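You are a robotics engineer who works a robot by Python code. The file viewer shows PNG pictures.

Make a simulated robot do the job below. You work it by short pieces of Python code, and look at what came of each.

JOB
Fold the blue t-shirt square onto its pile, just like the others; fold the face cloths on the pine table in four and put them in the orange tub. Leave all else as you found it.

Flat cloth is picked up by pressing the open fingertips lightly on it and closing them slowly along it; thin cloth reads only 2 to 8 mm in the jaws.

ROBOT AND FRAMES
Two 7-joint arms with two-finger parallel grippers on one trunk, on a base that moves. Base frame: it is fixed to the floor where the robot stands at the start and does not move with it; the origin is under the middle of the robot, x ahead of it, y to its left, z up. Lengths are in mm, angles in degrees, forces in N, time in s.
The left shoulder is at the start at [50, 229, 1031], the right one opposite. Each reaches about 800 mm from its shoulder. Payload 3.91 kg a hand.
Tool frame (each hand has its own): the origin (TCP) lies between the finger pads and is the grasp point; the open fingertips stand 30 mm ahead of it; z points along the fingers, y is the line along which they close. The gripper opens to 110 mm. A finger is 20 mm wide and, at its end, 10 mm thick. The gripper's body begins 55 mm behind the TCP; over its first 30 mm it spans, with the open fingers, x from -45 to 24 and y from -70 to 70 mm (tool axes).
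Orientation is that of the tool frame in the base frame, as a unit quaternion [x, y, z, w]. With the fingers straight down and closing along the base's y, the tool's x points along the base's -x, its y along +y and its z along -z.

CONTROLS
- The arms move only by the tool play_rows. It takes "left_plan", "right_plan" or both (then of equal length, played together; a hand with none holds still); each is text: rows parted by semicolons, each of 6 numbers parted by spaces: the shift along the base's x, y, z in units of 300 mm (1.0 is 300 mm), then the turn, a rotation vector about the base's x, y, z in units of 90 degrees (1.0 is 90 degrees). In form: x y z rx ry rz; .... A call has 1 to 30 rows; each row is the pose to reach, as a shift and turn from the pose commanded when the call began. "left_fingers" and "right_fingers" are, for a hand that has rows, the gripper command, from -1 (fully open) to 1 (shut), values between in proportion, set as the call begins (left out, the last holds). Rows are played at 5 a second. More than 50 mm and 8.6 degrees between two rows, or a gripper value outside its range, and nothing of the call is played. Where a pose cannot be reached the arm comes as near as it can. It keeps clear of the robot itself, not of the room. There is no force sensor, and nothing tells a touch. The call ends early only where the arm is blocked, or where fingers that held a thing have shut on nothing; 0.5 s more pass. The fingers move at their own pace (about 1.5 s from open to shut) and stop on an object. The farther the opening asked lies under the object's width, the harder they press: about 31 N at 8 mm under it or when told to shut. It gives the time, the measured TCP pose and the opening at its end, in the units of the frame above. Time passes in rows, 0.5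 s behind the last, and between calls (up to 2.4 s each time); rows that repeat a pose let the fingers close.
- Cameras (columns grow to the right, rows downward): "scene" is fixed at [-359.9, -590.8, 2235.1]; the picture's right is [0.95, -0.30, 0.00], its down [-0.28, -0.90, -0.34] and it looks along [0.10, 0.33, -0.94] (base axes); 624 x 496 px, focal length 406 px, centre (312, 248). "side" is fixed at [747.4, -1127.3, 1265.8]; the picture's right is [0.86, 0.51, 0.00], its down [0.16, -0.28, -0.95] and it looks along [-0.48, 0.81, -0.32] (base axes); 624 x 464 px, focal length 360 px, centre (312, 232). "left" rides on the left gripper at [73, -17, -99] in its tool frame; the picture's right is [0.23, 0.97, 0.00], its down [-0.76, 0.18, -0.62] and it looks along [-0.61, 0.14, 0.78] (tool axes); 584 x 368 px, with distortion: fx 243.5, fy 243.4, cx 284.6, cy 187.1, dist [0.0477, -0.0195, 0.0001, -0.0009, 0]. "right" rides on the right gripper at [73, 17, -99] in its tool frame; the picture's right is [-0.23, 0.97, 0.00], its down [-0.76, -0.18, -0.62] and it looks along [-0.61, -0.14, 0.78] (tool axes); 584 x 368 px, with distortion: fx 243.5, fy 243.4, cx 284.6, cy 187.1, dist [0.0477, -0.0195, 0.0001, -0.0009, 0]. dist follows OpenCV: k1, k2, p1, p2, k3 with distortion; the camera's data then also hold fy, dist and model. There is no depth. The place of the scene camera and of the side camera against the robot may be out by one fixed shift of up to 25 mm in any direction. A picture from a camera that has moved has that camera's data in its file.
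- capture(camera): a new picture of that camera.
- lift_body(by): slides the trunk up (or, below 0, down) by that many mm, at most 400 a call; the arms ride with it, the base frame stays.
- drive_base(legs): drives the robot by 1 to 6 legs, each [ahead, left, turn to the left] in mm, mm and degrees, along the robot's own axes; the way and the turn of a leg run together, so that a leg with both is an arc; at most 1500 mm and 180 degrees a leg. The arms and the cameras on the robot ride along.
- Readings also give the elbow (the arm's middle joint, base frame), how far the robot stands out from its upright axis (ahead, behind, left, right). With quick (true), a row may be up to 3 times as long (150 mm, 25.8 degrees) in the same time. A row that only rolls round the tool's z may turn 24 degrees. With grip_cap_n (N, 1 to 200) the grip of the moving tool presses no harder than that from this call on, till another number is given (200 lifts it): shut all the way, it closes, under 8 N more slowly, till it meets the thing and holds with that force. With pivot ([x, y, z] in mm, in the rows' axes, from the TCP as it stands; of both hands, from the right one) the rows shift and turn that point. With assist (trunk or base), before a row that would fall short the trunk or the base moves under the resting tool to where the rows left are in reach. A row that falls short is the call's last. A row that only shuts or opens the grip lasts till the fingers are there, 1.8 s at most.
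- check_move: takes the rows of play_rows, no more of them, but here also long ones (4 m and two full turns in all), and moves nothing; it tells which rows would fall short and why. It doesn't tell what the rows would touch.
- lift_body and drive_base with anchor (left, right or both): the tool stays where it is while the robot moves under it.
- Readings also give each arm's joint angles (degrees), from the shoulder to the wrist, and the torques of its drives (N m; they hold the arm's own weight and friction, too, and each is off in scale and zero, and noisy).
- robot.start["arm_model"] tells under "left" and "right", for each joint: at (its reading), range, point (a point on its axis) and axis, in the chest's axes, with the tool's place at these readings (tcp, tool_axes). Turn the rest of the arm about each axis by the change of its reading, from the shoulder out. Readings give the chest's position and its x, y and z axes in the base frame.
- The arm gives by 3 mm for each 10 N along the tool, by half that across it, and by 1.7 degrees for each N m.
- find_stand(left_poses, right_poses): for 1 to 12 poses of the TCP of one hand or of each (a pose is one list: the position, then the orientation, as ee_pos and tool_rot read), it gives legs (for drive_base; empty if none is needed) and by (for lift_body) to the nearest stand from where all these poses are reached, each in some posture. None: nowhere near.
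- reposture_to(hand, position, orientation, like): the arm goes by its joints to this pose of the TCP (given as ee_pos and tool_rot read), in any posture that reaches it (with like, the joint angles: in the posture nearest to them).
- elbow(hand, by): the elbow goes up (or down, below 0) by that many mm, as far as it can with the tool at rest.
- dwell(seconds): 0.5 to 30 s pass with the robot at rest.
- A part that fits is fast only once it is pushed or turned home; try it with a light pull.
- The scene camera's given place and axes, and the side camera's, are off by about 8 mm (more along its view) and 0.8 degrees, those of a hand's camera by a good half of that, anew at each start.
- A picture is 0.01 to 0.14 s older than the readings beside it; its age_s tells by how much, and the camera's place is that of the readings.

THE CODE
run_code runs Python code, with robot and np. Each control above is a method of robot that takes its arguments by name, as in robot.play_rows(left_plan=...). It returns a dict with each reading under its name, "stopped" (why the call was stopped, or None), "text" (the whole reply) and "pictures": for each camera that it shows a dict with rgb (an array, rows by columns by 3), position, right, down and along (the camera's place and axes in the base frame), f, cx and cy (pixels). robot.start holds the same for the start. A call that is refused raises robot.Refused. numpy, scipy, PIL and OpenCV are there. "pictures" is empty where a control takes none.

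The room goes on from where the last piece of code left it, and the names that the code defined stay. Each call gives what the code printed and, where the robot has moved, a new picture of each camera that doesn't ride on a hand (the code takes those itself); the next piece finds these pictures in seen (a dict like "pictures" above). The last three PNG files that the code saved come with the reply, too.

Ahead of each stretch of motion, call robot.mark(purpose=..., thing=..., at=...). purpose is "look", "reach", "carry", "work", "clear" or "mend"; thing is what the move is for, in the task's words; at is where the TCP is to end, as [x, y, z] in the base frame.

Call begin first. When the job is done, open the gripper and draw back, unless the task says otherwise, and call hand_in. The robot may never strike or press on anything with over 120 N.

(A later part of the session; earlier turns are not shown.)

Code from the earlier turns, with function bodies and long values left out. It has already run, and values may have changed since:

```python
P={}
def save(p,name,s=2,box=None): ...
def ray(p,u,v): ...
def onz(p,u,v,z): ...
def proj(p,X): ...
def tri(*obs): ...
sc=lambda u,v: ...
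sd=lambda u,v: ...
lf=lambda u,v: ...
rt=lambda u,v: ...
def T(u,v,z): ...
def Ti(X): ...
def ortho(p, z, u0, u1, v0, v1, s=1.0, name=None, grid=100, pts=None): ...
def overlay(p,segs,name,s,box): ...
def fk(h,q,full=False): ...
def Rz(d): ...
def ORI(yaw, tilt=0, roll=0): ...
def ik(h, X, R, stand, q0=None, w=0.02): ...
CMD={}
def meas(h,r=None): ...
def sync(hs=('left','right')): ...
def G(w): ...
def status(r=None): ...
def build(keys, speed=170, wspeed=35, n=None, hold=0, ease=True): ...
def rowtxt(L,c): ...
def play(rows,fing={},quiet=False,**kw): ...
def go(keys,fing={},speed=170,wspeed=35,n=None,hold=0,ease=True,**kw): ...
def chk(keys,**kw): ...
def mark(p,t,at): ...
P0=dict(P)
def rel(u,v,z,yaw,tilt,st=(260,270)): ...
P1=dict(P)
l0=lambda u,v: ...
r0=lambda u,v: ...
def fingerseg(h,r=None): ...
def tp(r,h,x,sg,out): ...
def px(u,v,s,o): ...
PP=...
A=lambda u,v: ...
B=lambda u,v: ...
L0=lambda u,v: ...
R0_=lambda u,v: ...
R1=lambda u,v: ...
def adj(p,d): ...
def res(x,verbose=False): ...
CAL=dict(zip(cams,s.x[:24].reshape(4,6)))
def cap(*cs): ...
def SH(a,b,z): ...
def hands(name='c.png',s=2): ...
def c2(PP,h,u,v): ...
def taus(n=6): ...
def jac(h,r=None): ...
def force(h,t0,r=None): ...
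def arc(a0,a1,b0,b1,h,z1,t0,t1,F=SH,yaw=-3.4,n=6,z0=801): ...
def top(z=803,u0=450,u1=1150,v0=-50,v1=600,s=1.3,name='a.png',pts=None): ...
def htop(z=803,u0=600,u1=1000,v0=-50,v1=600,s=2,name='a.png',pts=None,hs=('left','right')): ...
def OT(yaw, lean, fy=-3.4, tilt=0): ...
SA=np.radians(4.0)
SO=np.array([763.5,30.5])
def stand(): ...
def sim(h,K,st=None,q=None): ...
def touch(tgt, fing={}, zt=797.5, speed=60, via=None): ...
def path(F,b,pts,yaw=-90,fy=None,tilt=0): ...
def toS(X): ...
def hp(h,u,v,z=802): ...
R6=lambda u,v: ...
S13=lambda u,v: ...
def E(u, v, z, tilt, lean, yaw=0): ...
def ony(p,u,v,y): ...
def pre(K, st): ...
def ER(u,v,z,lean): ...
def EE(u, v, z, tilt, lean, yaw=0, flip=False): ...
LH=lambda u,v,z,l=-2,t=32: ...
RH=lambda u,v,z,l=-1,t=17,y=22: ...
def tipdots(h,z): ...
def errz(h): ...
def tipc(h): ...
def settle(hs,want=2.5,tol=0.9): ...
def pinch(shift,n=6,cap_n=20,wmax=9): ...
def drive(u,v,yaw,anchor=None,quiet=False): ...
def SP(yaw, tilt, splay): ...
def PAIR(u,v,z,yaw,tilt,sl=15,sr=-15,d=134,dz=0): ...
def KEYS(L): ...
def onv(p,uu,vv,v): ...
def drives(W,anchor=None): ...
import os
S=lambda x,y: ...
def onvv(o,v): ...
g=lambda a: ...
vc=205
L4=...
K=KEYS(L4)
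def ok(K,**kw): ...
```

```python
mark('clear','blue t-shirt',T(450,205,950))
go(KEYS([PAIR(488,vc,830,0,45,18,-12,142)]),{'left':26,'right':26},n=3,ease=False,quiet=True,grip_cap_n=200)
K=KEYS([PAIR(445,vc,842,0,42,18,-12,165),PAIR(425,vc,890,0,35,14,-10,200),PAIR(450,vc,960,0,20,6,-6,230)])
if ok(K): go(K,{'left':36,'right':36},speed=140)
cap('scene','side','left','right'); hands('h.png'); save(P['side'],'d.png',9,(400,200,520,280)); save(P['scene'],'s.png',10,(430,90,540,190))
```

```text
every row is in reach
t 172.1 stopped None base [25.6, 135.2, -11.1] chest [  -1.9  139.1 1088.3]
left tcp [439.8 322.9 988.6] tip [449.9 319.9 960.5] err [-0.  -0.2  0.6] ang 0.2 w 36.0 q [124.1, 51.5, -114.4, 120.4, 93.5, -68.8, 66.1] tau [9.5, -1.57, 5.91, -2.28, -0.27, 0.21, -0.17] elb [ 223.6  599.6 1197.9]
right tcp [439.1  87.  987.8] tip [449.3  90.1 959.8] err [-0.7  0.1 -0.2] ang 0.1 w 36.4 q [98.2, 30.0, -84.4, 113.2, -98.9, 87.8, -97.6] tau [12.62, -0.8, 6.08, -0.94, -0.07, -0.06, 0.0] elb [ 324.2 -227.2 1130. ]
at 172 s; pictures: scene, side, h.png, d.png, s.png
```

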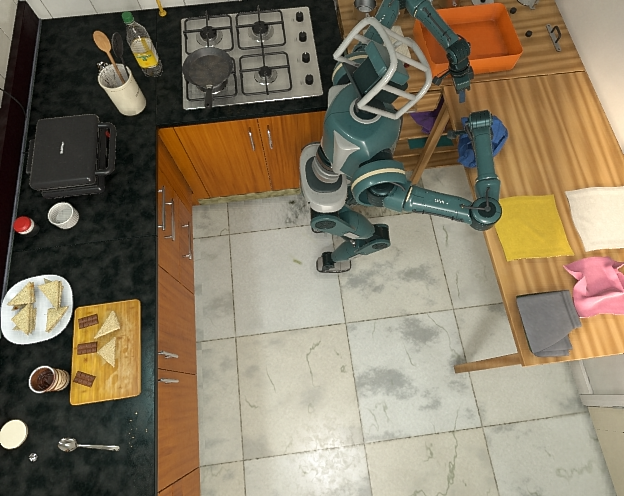

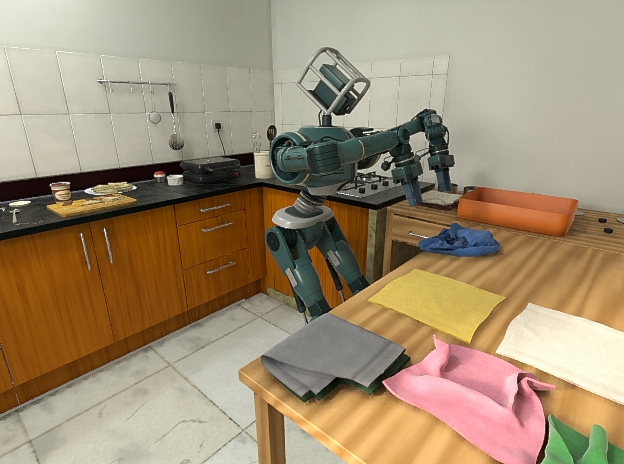

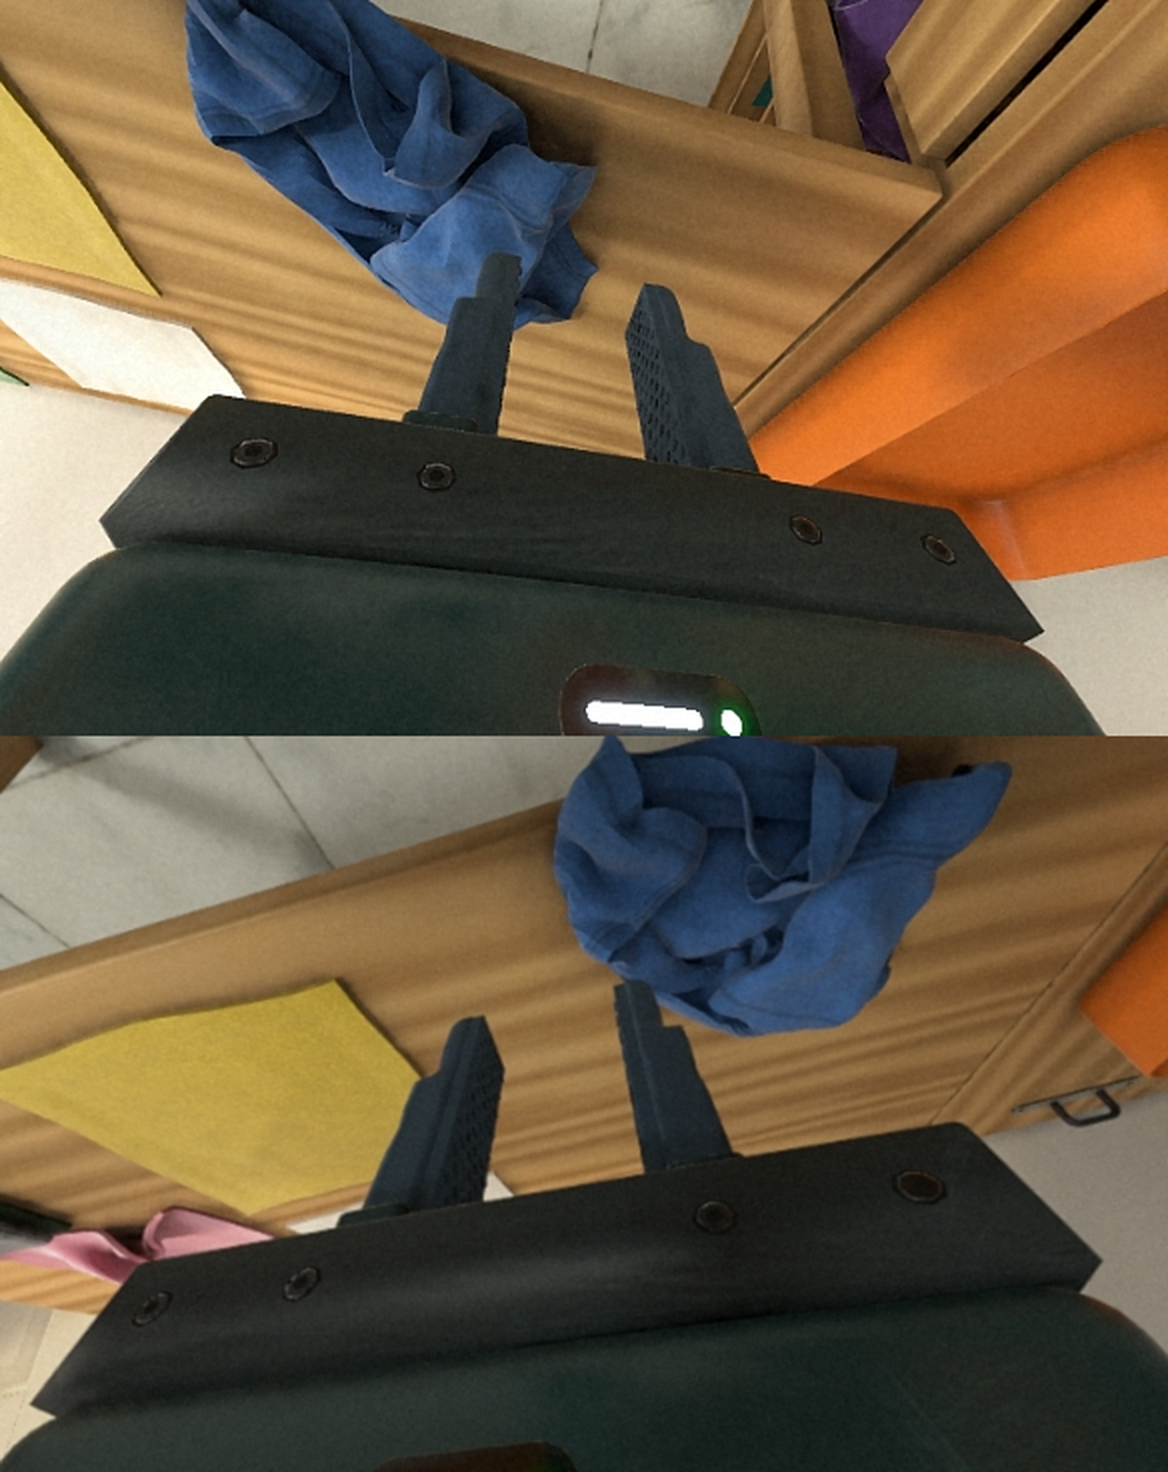

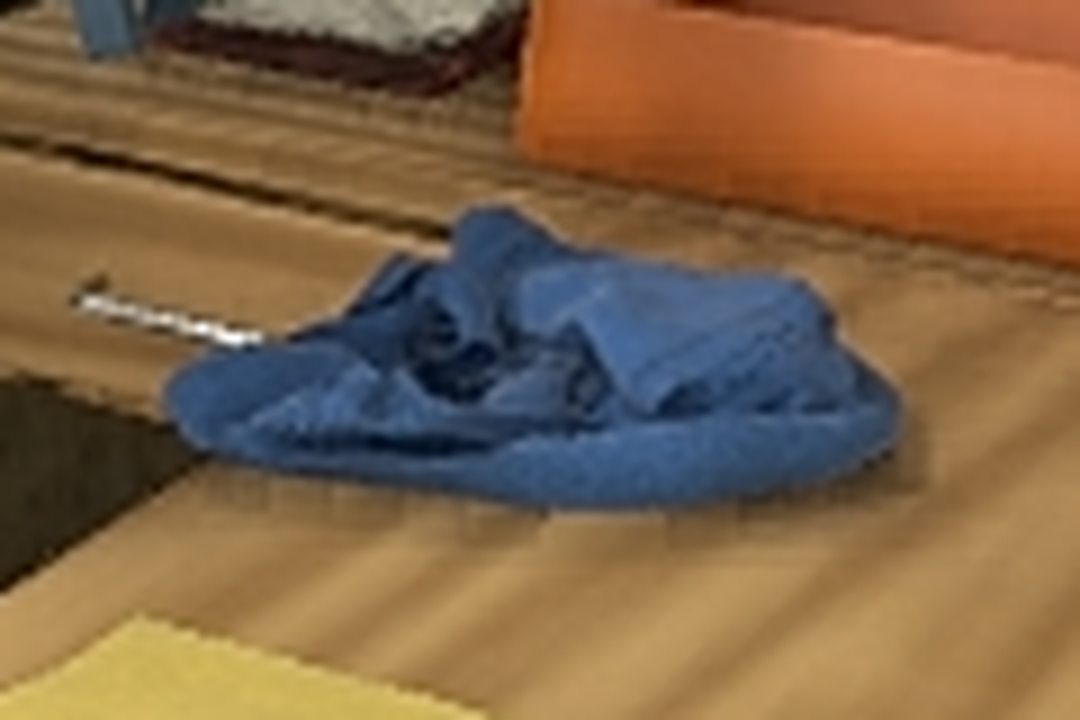

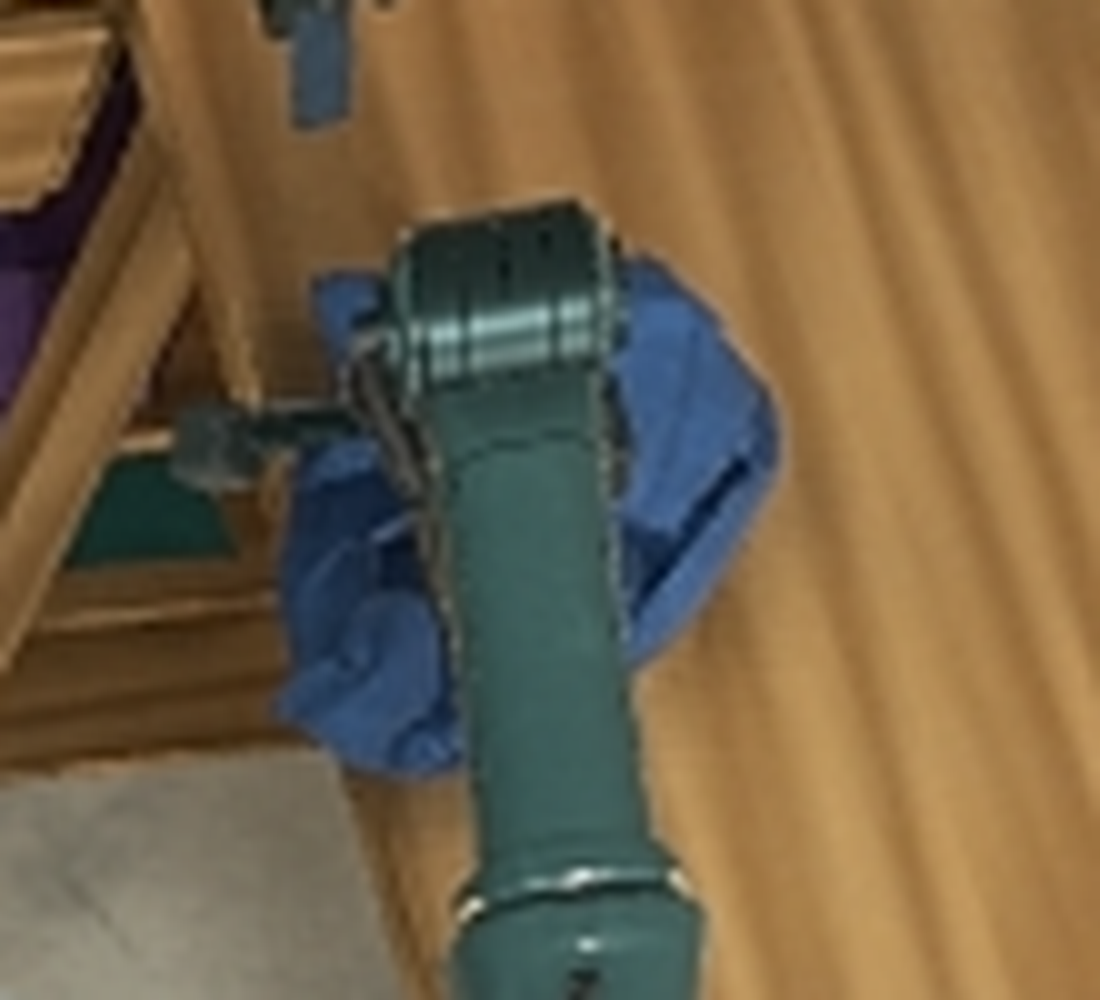

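```python
def avg(c,n=4):
    L=[]
    for i in range(n):
        p=adj(robot.capture(camera=c)['pictures'][c],CAL[c]);L.append(np.asarray(p['rgb'],float))
    p['rgb']=np.mean(L,0);P[c]=p;return p
def enh(a,lo=None,hi=None,gam=0.8):
    a=np.asarray(a,float);m=(a[...,2]>a[...,0]+12)
    b=a[...,2];lo=np.percentile(b[m],1) if lo is None else lo;hi=np.percentile(b[m],99.5) if hi is None else hi
    y=((a.mean(2)*b[m].mean()/a.mean(2)[m].mean()-lo)/(hi-lo)).clip(0,1)**gam*255
    o=a*0.6;o[m]=np.stack([y*.85,y*.9,y],-1)[m];return o
for c in('left','right'): avg(c)
print([os.listdir('pics')[:10],len(os.listdir('pics'))])
save(enh(P['left']['rgb']),'a.png',5.5,(80,0,310,175));save(enh(P['right']['rgb']),'b.png',5.5,(270,0,515,160))
print([k for k in P0],[k for k in P1],[k for k in PP])
```

```text
[['220_scene.json', '001_scene.png', '273_left.json', '090_right.png', '014_left.png', '137_side.png', '139_right.png', '113_side.png', '106_side.png', '178_side.png'], 580]
['scene', 'side', 'left', 'right'] ['scene', 'side', 'left', 'right'] ['scene', 'side', 'left', 'right']
at 172 s; pictures: a.png, b.png
```

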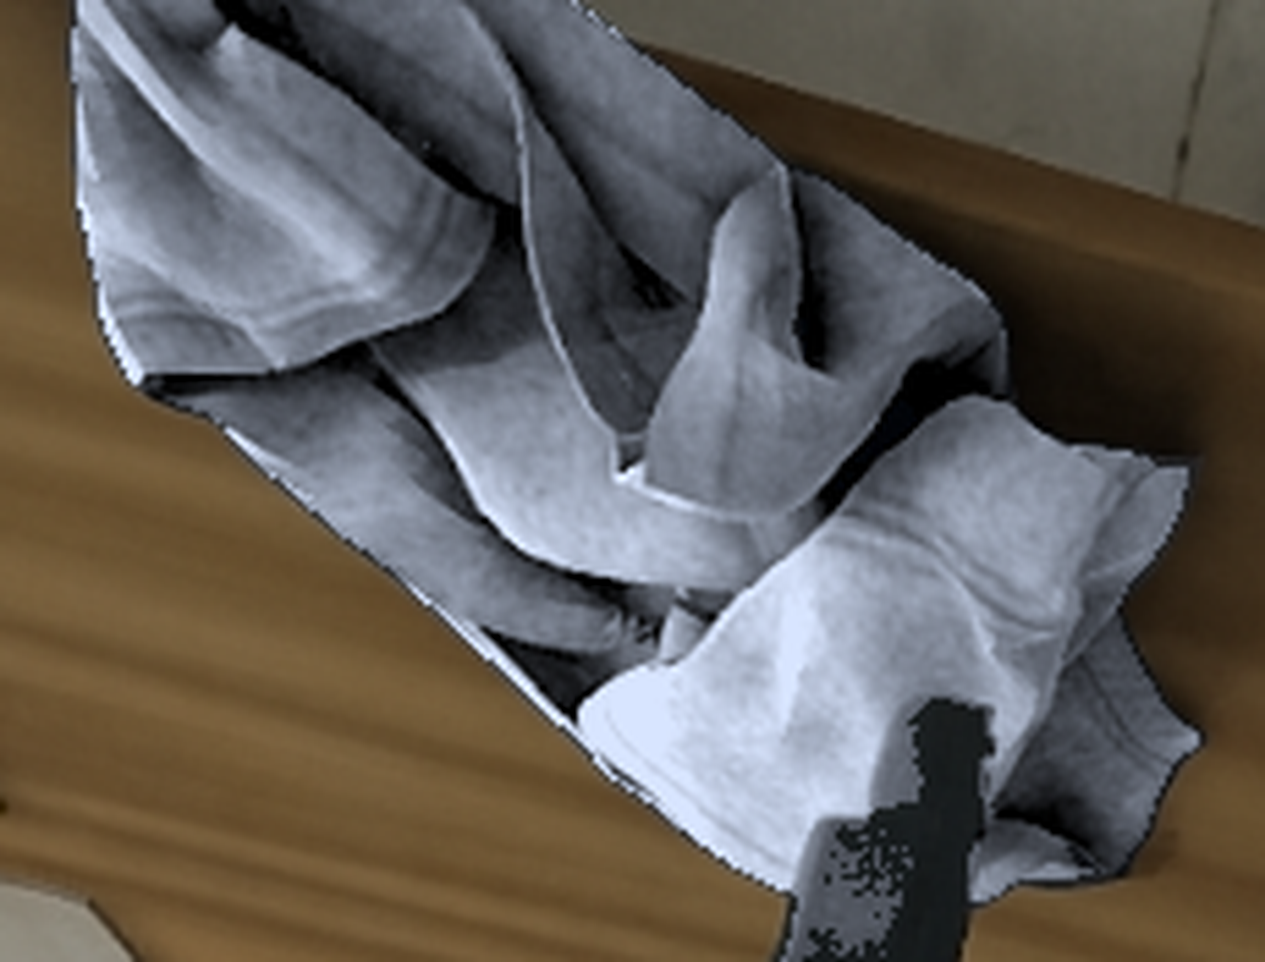

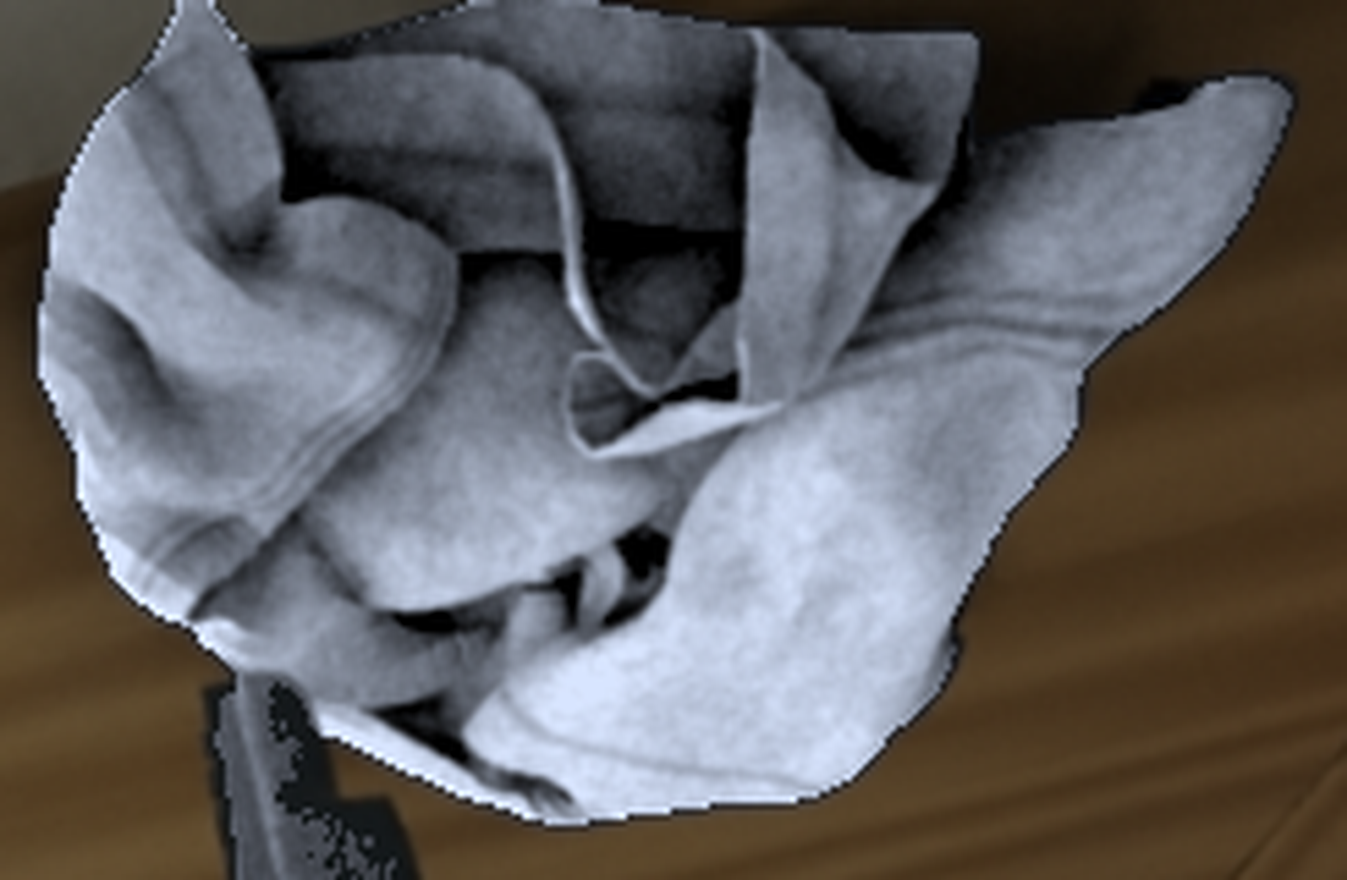

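```python
a=ortho(adj(P0['scene'],CAL['scene']),802,450,1150,-60,560,1.7,'a.png',50)
b=ortho(adj(P0['side'],CAL['side']),802,450,1150,-60,560,1.7,'b.png',50)
print(SO,np.degrees(SA))
import json
L=sorted(f for f in os.listdir('pics') if f.endswith('png'));print(L)
```

```text
[763.5  30.5] 4.0
['000_left.png', '000_right.png', '000_scene.png', '000_side.png', '001_scene.png', '001_side.png', '002_scene.png', '003_side.png', '004_left.png', '005_right.png', '010_scene.png', '010_side.png', '014_left.png', '015_right.png', '016_scene.png', '017_side.png', '018_scene.png', '018_side.png', '019_scene.png', '020_side.png', '021_left.png', '022_right.png', '026_scene.png', '027_side.png', '028_left.png', '029_right.png', '030_scene.png', '030_side.png', '031_side.png', '033_scene.png', '034_side.png', '035_left.png', '036_right.png', '037_scene.png', '037_side.png', '039_left.png', '040_right.png', '041_scene.png', '041_side.png', '043_left.png', '044_right.png', '045_scene.png', '045_side.png', '048_scene.png', '049_side.png', '050_left.png', '051_right.png', '052_scene.png', '052_side.png', '055_scene.png', '056_side.png', '057_left.png', '058_right.png', '059_scene.png', '059_side.png', '062_scene.png', '063_side.png', '064_left.png', '065_right.png', '066_scene.png', '066_side.png', '071_scene.png', '072_side.png', '073_left.png', '074_right.png', '075_scene.png', '075_side.png', '078_left.png', '079_right.png', '080_scene.png', '080_side.png', '082_left.png', '083_right.png', '084_scene.png', '084_side.png', '087_scene.png', '088_side.png', '089_left.png', '090_right.png', '091_scene.png', '091_side.png', '095_scene.png', '096_side.png', '097_left.png', '098_right.png', '099_scene.png', '099_side.png', '102_left.png', '103_side.png', '105_scene.png', '106_side.png', '107_left.png',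 '108_right.png', '109_scene.png', '109_side.png', '111_left.png', '112_right.png', '113_scene.png', '113_side.png', '115_left.png', '116_right.png', '118_scene.png', '118_side.png', '121_left.png', '122_right.png', '124_left.png', '125_right.png', '126_scene.png', '126_side.png', '129_scene.png', '130_side.png', '131_left.png', '132_right.png', '133_scene.png', '133_side.png', '136_scene.png', '137_side.png', '138_left.png', '139_right.png', '140_scene.png', '140_side.png', '142_right.png', '144_right.png', '146_right.png', '147_side.png', '148_scene.png', '148_side.png', '151_scene.png', '152_side.png', '153_left.png', '154_right.png', '155_scene.png', '155_side.png', '157_scene.png', '158_side.png', '159_left.png', '160_right.png', '161_scene.png', '161_side.png', '164_scene.png', '165_side.png', '166_left.png', '167_right.png', '168_scene.png', '168_side.png', '170_scene.png', '170_side.png', '174_scene.png', '175_side.png', '176_left.png', '177_right.png', '178_scene.png', '178_side.png', '180_scene.png', '181_side.png', '182_left.png', '183_right.png', '185_scene.png', '185_side.png', '191_scene.png', '191_side.png', '194_scene.png', '195_side.png', '196_left.png', '197_right.png', '198_scene.png', '198_side.png', '200_left.png', '201_right.png', '203_left.png', '204_right.png', '205_scene.png', '205_side.png', '208_scene.png', '209_side.png', '210_left.png', '211_right.png', '212_scene.png', '212_side.png', '216_scene.png', '217_side.png', '218_left.png', '219_right.png', '220_scene.png', '220_side.png', '223_scene.png', '224_side.png', '225_left.png', '226_right.png', '227_scene.png', '227_side.png', '230_scene.png', '231_side.png', '232_left.png', '233_right.png', '234_scene.png', '234_side.png', '237_scene.png', '238_side.png', '239_left.png', '240_right.png',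 '241_scene.png', '241_side.png', '247_scene.png', '248_side.png', '249_left.png', '250_right.png', '251_scene.png', '251_side.png', '255_left.png', '256_right.png', '259_left.png', '260_right.png', '261_scene.png', '261_side.png', '262_scene.png', '263_side.png', '264_left.png', '265_right.png', '267_scene.png', '267_side.png', '269_scene.png', '269_side.png', '271_scene.png', '272_side.png', '273_left.png', '274_right.png', '275_scene.png', '275_side.png', '277_scene.png', '278_side.png', '279_left.png', '280_right.png', '281_scene.png', '281_side.png', '282_scene.png', '283_side.png', '284_left.png', '285_right.png', '287_scene.png', '287_side.png', '289_scene.png', '290_side.png', '291_left.png', '292_right.png', '293_scene.png', '293_side.png', '295_scene.png', '296_side.png', '297_left.png', '298_right.png', '299_scene.png', '299_side.png', '300_scene.png', '301_side.png', '302_left.png', '303_right.png', '304_left.png', '307_scene.png', '308_side.png', '309_left.png', '310_right.png', '311_scene.png', '311_side.png', '313_scene.png', '313_side.png', '317_scene.png', '317_side.png', '320_scene.png', '320_side.png', '323_scene.png', '324_side.png', '325_left.png', '326_right.png', '327_scene.png', '327_side.png', '331_scene.png', '332_side.png', '333_left.png', '334_right.png', '335_scene.png', '335_side.png', '336_left.png', '337_left.png', '338_left.png', '339_left.png', '340_right.png', '341_right.png', '342_right.png', '343_right.png']
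at 172 s; pictures: a.png, b.png
```

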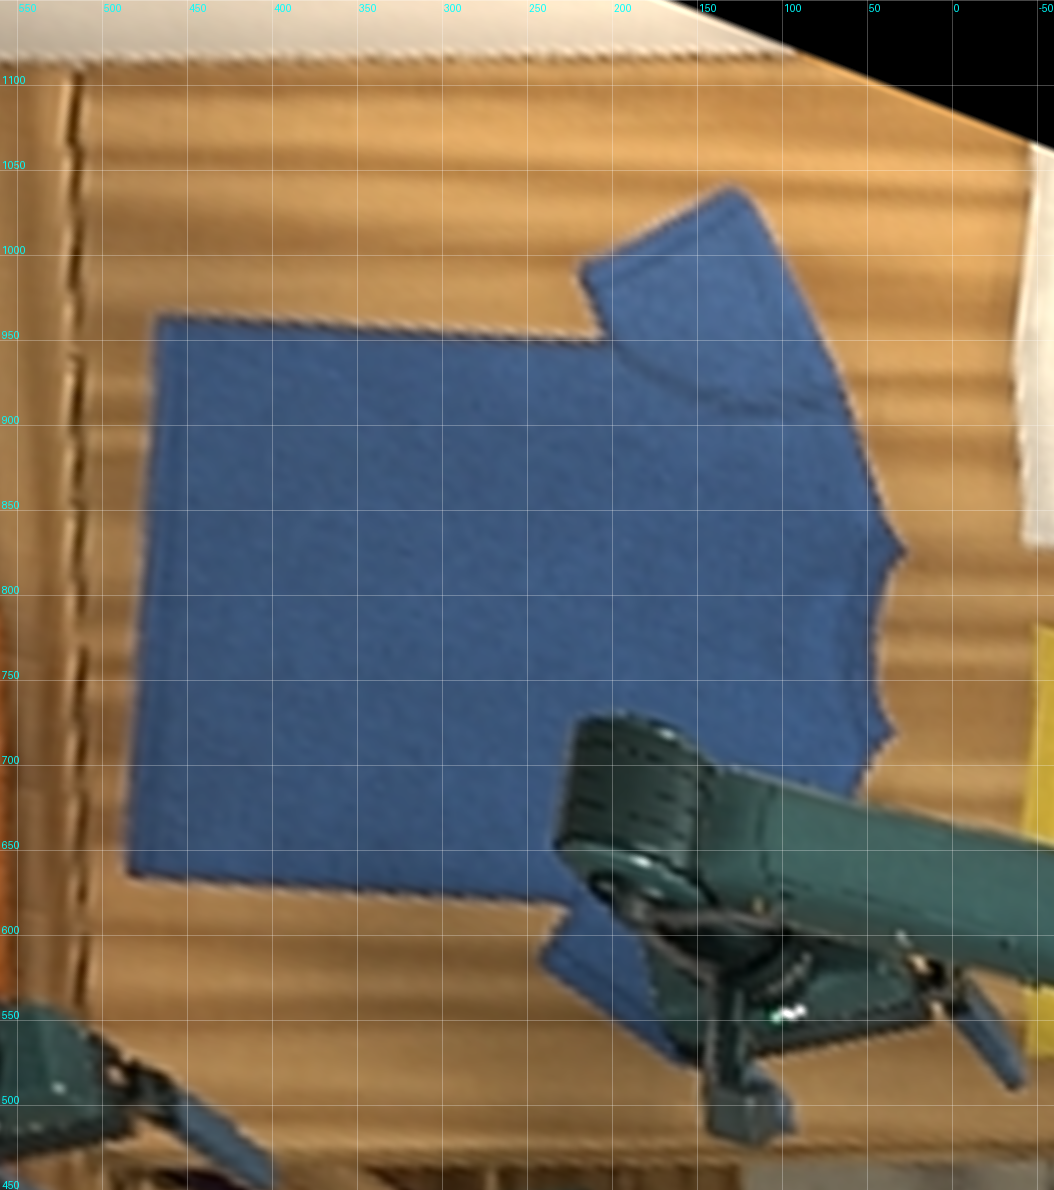

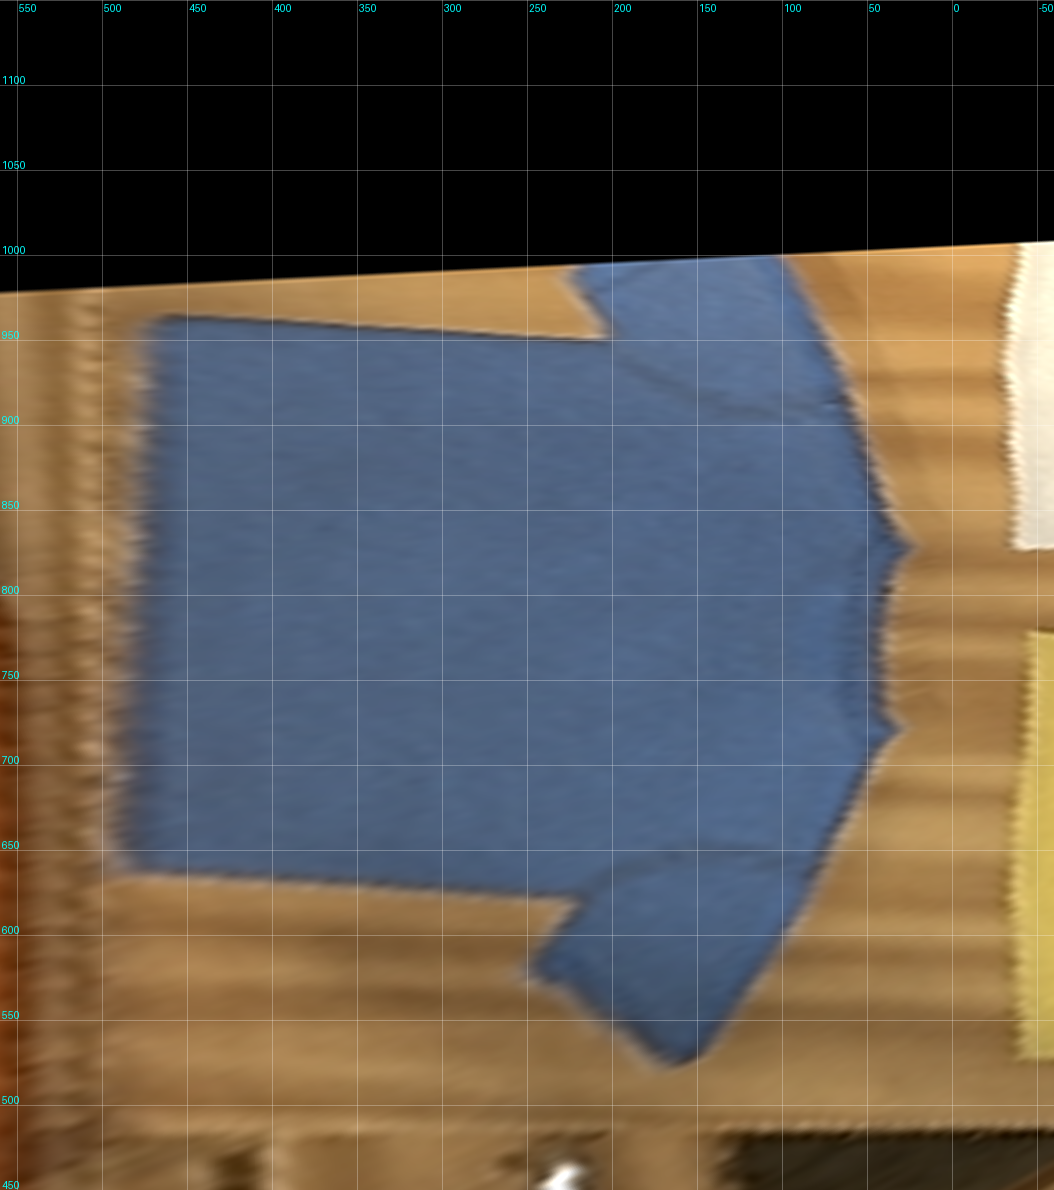

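```python
mark('mend','blue t-shirt',T(545,310,915))
K={'left':[(T(540,315,915),SP(0,-12,5))],'right':[(T(600,165,915),SP(0,-8,-15))]}
st=(200,150,0,1088)
for h in K: sim(h,K[h],st)
if ok(K):
    go(K,speed=150,quiet=True)
    drives([(200,150,0)],anchor='both')
cap('scene','side')
for c in('left','right'): avg(c,3)
hands('h.png');save(enh(P['left']['rgb']),'a.png',2.4);save(enh(P['right']['rgb']),'b.png',2.4)
```

```text
left [540. 315. 915.] [ 118.   48. -114.  120.  118.  -79.   64.] 0.0 0.0 [ 449.7  596.9 1183.6]
right [600. 165. 915.] [  87.   22.  -80.   99.  -80.   86. -101.] 0.0 0.0 [ 544.8 -176.4 1077.8]
right hand would fall short: row 7 (row 7: the arm is stretched; short by 5.0 mm and 1.0 degrees; no clear posture reaches the last pose from here; it does with the base 100.0 mm ahead and 0.0 to the left; it does with the tool turned by [16.0, -24.0, -8.0] degrees about the base axes; with assist the robot looks for a place from which the rows are in reach)
at 172 s; pictures: scene, side, h.png, a.png, b.png
```

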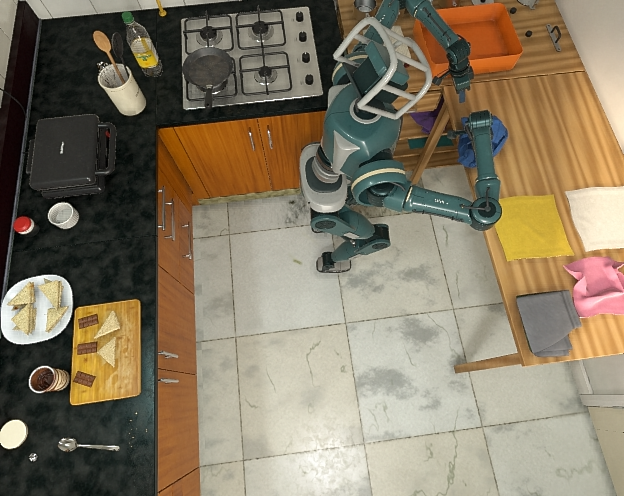

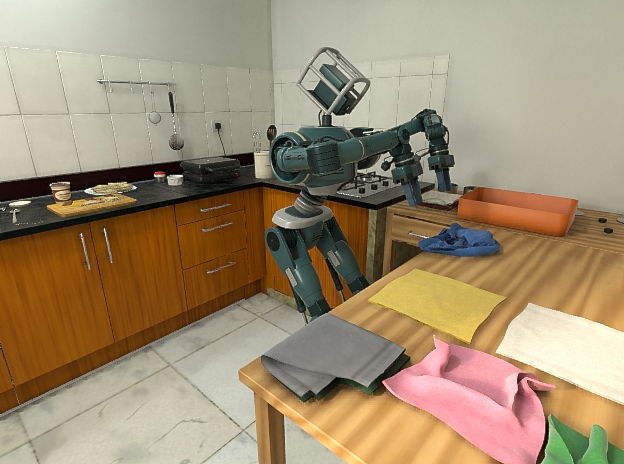

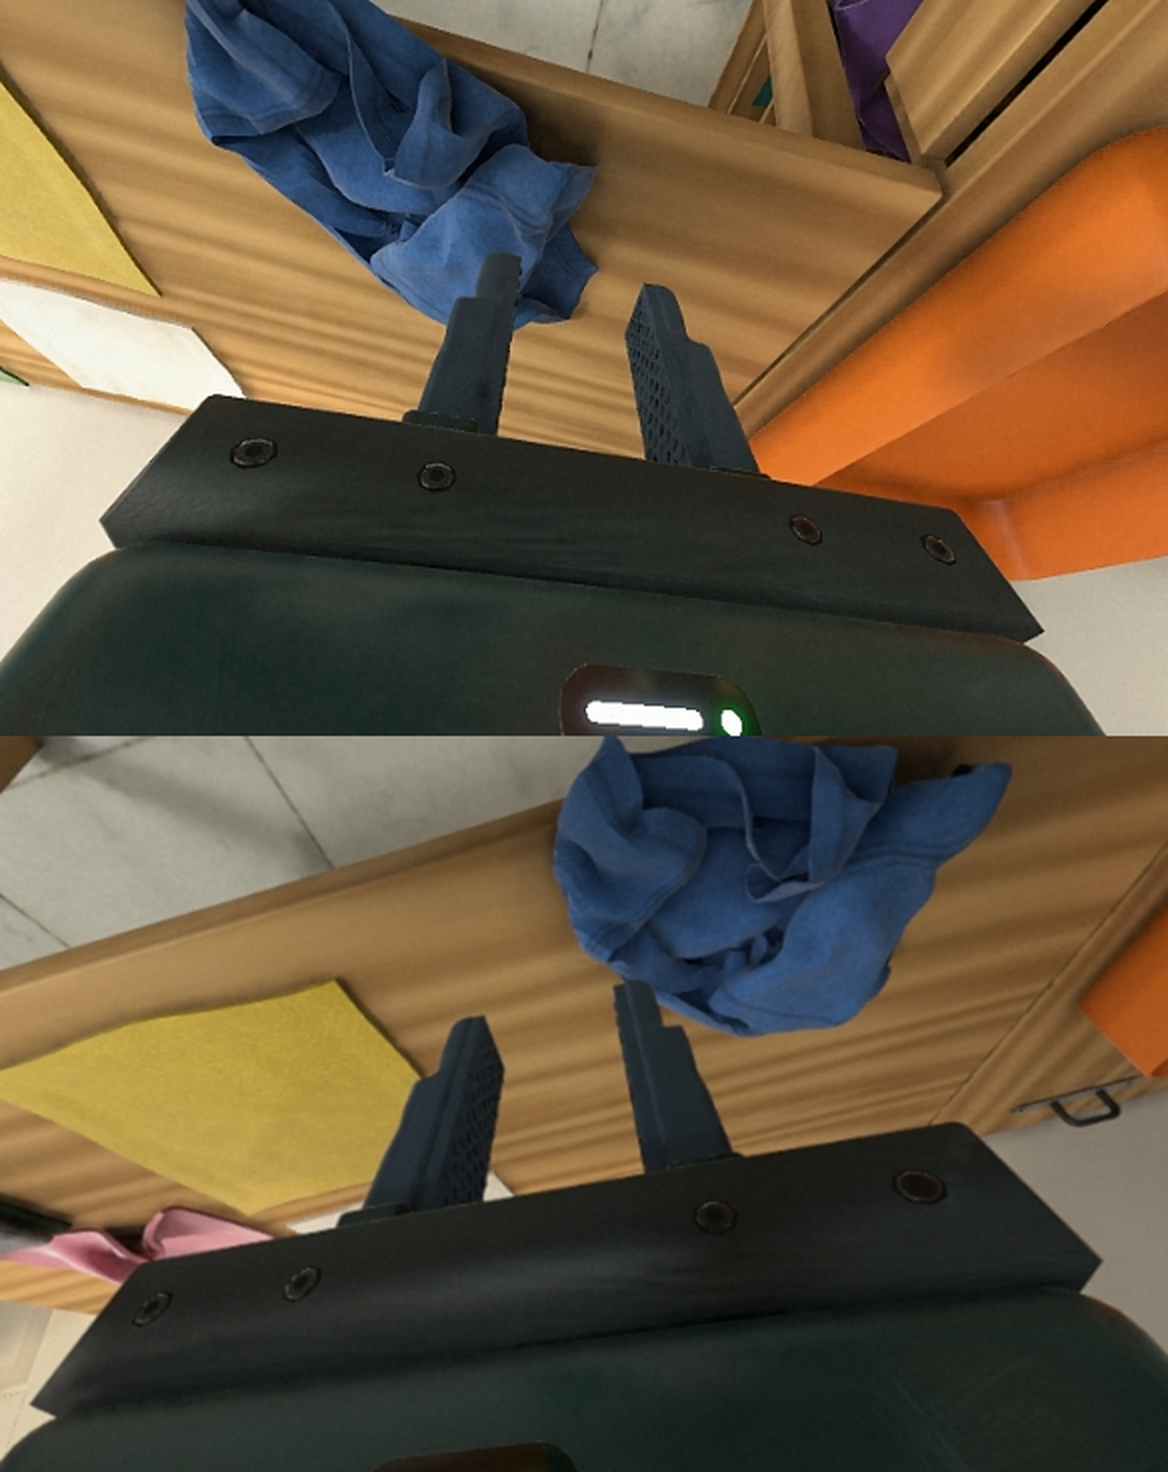

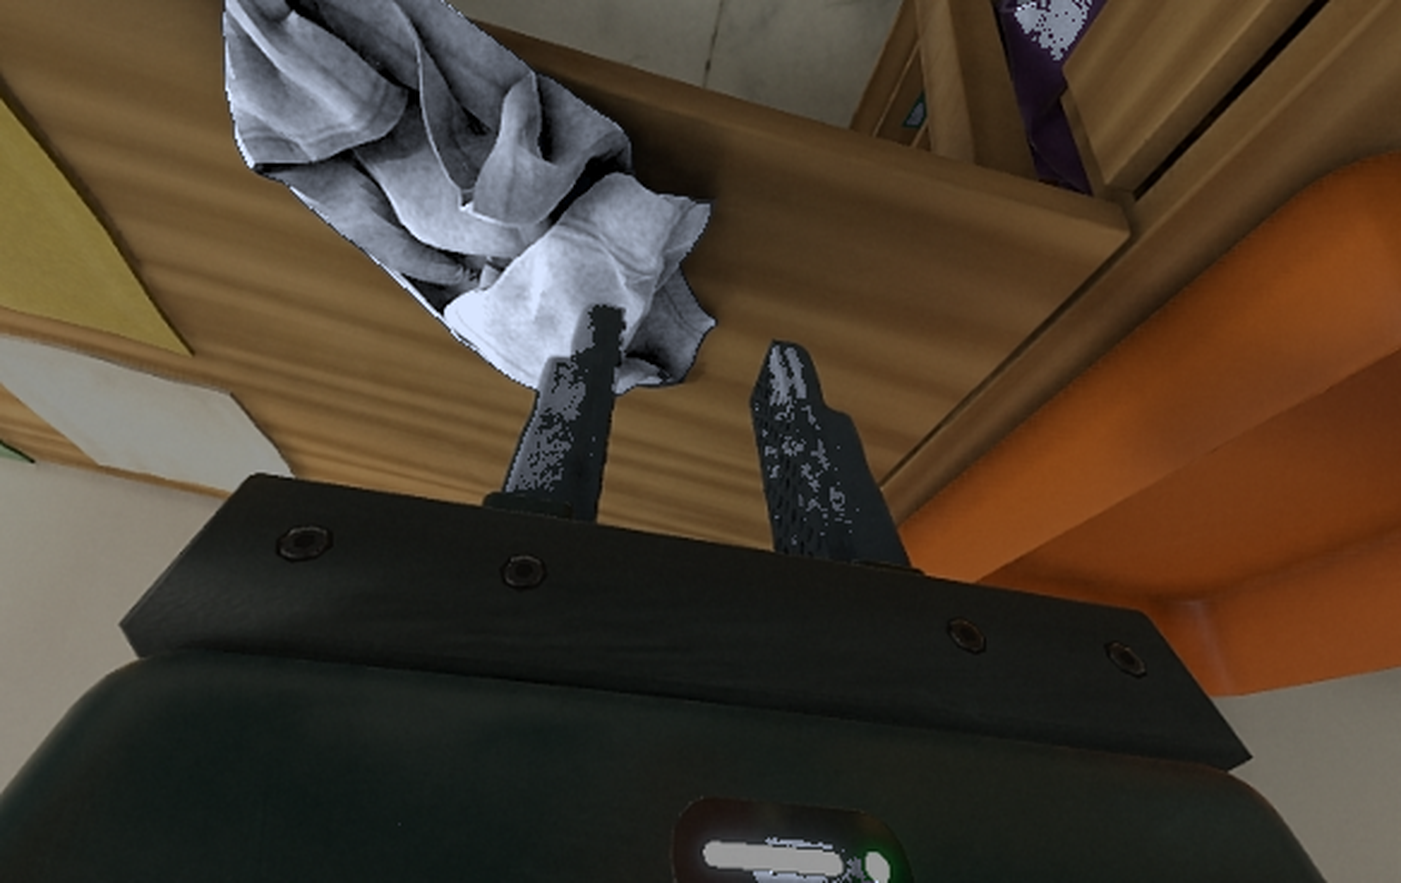

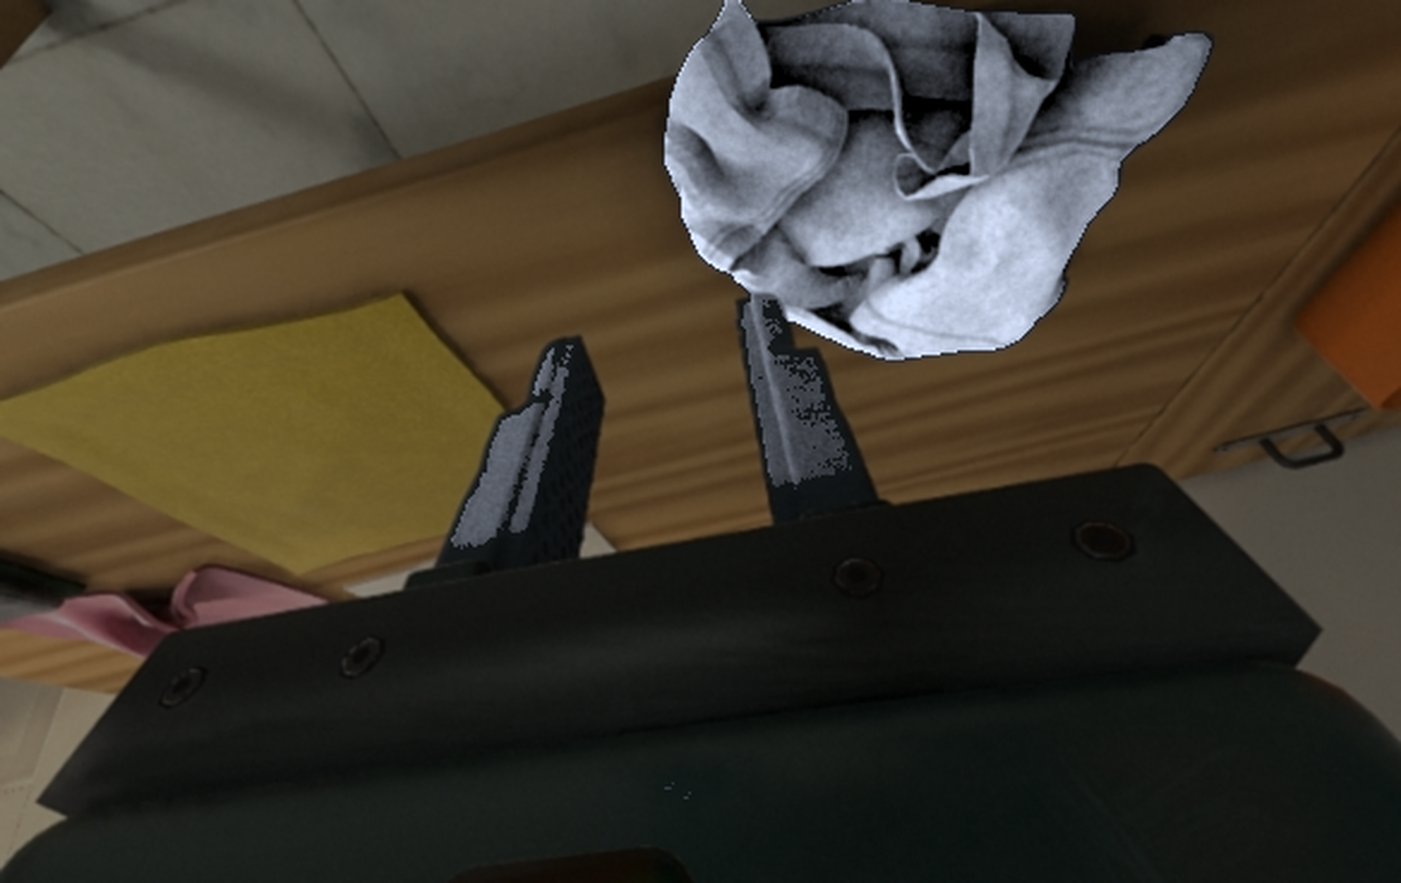

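```python
Lq=lambda x,y:(P['left'],*px(x,y,5.5,(80,0)));Rq=lambda x,y:(P['right'],*px(x,y,5.5,(270,0)))
for n,a,b in [('sleeve armpit corner',(578,712),(465,738)),('near-left tip',(975,397),(1285,85)),('hem L flap tip',(782,165),(757,32)),('hem R corner',(492,205),(457,260)),('collar tip',(1200,740),(957,650)),('dbl line end',(1060,630),(1110,335)),('hem left fold',(995,300),(975,37))]:
    X,e=tri(Lq(*a),Rq(*b));print(n,Ti(X),e)
print('collar on table',Ti(onz(*Lq(1200,740),803)),Ti(onz(*Lq(1120,875),803)),Ti(onz(*Lq(1188,465),803)))
PH=dict(P)
mark('mend','blue t-shirt',T(545,310,915))
K={'left':[(T(540,315,915),SP(0,-12,5))],'right':[(T(565,150,915),SP(0,-5,-15))]}
if ok(K):
    go(K,speed=150,quiet=True)
    drives([(200,150,0)],anchor='both')
cap('scene','side')
for c in('left','right'): avg(c,3)
save(enh(P['left']['rgb']),'a.png',2.4);save(enh(P['right']['rgb']),'b.png',2.4)
```

```text
sleeve armpit corner [603.  184.7 837.2] [0.5, 0.5]
near-left tip [467.7 280.9 872.2] [1.8, 1.8]
hem L flap tip [472.4 233.4 814.8] [0.3, 0.3]
hem R corner [491.2 181.6 821.6] [0.5, 0.5]
collar tip [628.2 333.  799.7] [24.5, 24.5]
dbl line end [528.6 298.4 846.1] [0.3, 0.3]
hem left fold [484.4 273.2 815.2] [0.1, 0.1]
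collar on table [591.4 336.8 803. ] [654.1 326.6 803. ] [514.7 315.8 803. ]
every row is in reach
t 179.1 stopped None base [226.2, 113.2, -10.6] chest [ 200.5  151.9 1089.6]
left tcp [547.2 318.5 943.6] tip [540.9 315.8 914.4] err [0. 0. 0.] ang 0.0 w 36.0 q [118.1, 46.9, -115.2, 119.2, 118.2, -78.3, 64.3] tau [10.83, -0.56, 5.68, -1.7, 0.3, -0.21, -0.19] elb [ 450.6  596.  1187.9]
right tcp [569.1 142.4 943.2] tip [566.5 150.2 914.3] err [0. 0. 0.] ang 0.0 w 36.4 q [88.2, 27.4, -81.2, 111.4, -82.0, 83.5, -95.0] tau [12.07, -0.99, 5.99, 0.31, 0.3, -0.11, 0.08] elb [ 536.2 -200.5 1084. ]
base [200.4 154.3   0. ] 0.40000000000000036 None
at 179 s; pictures: scene, side, a.png, b.png
```

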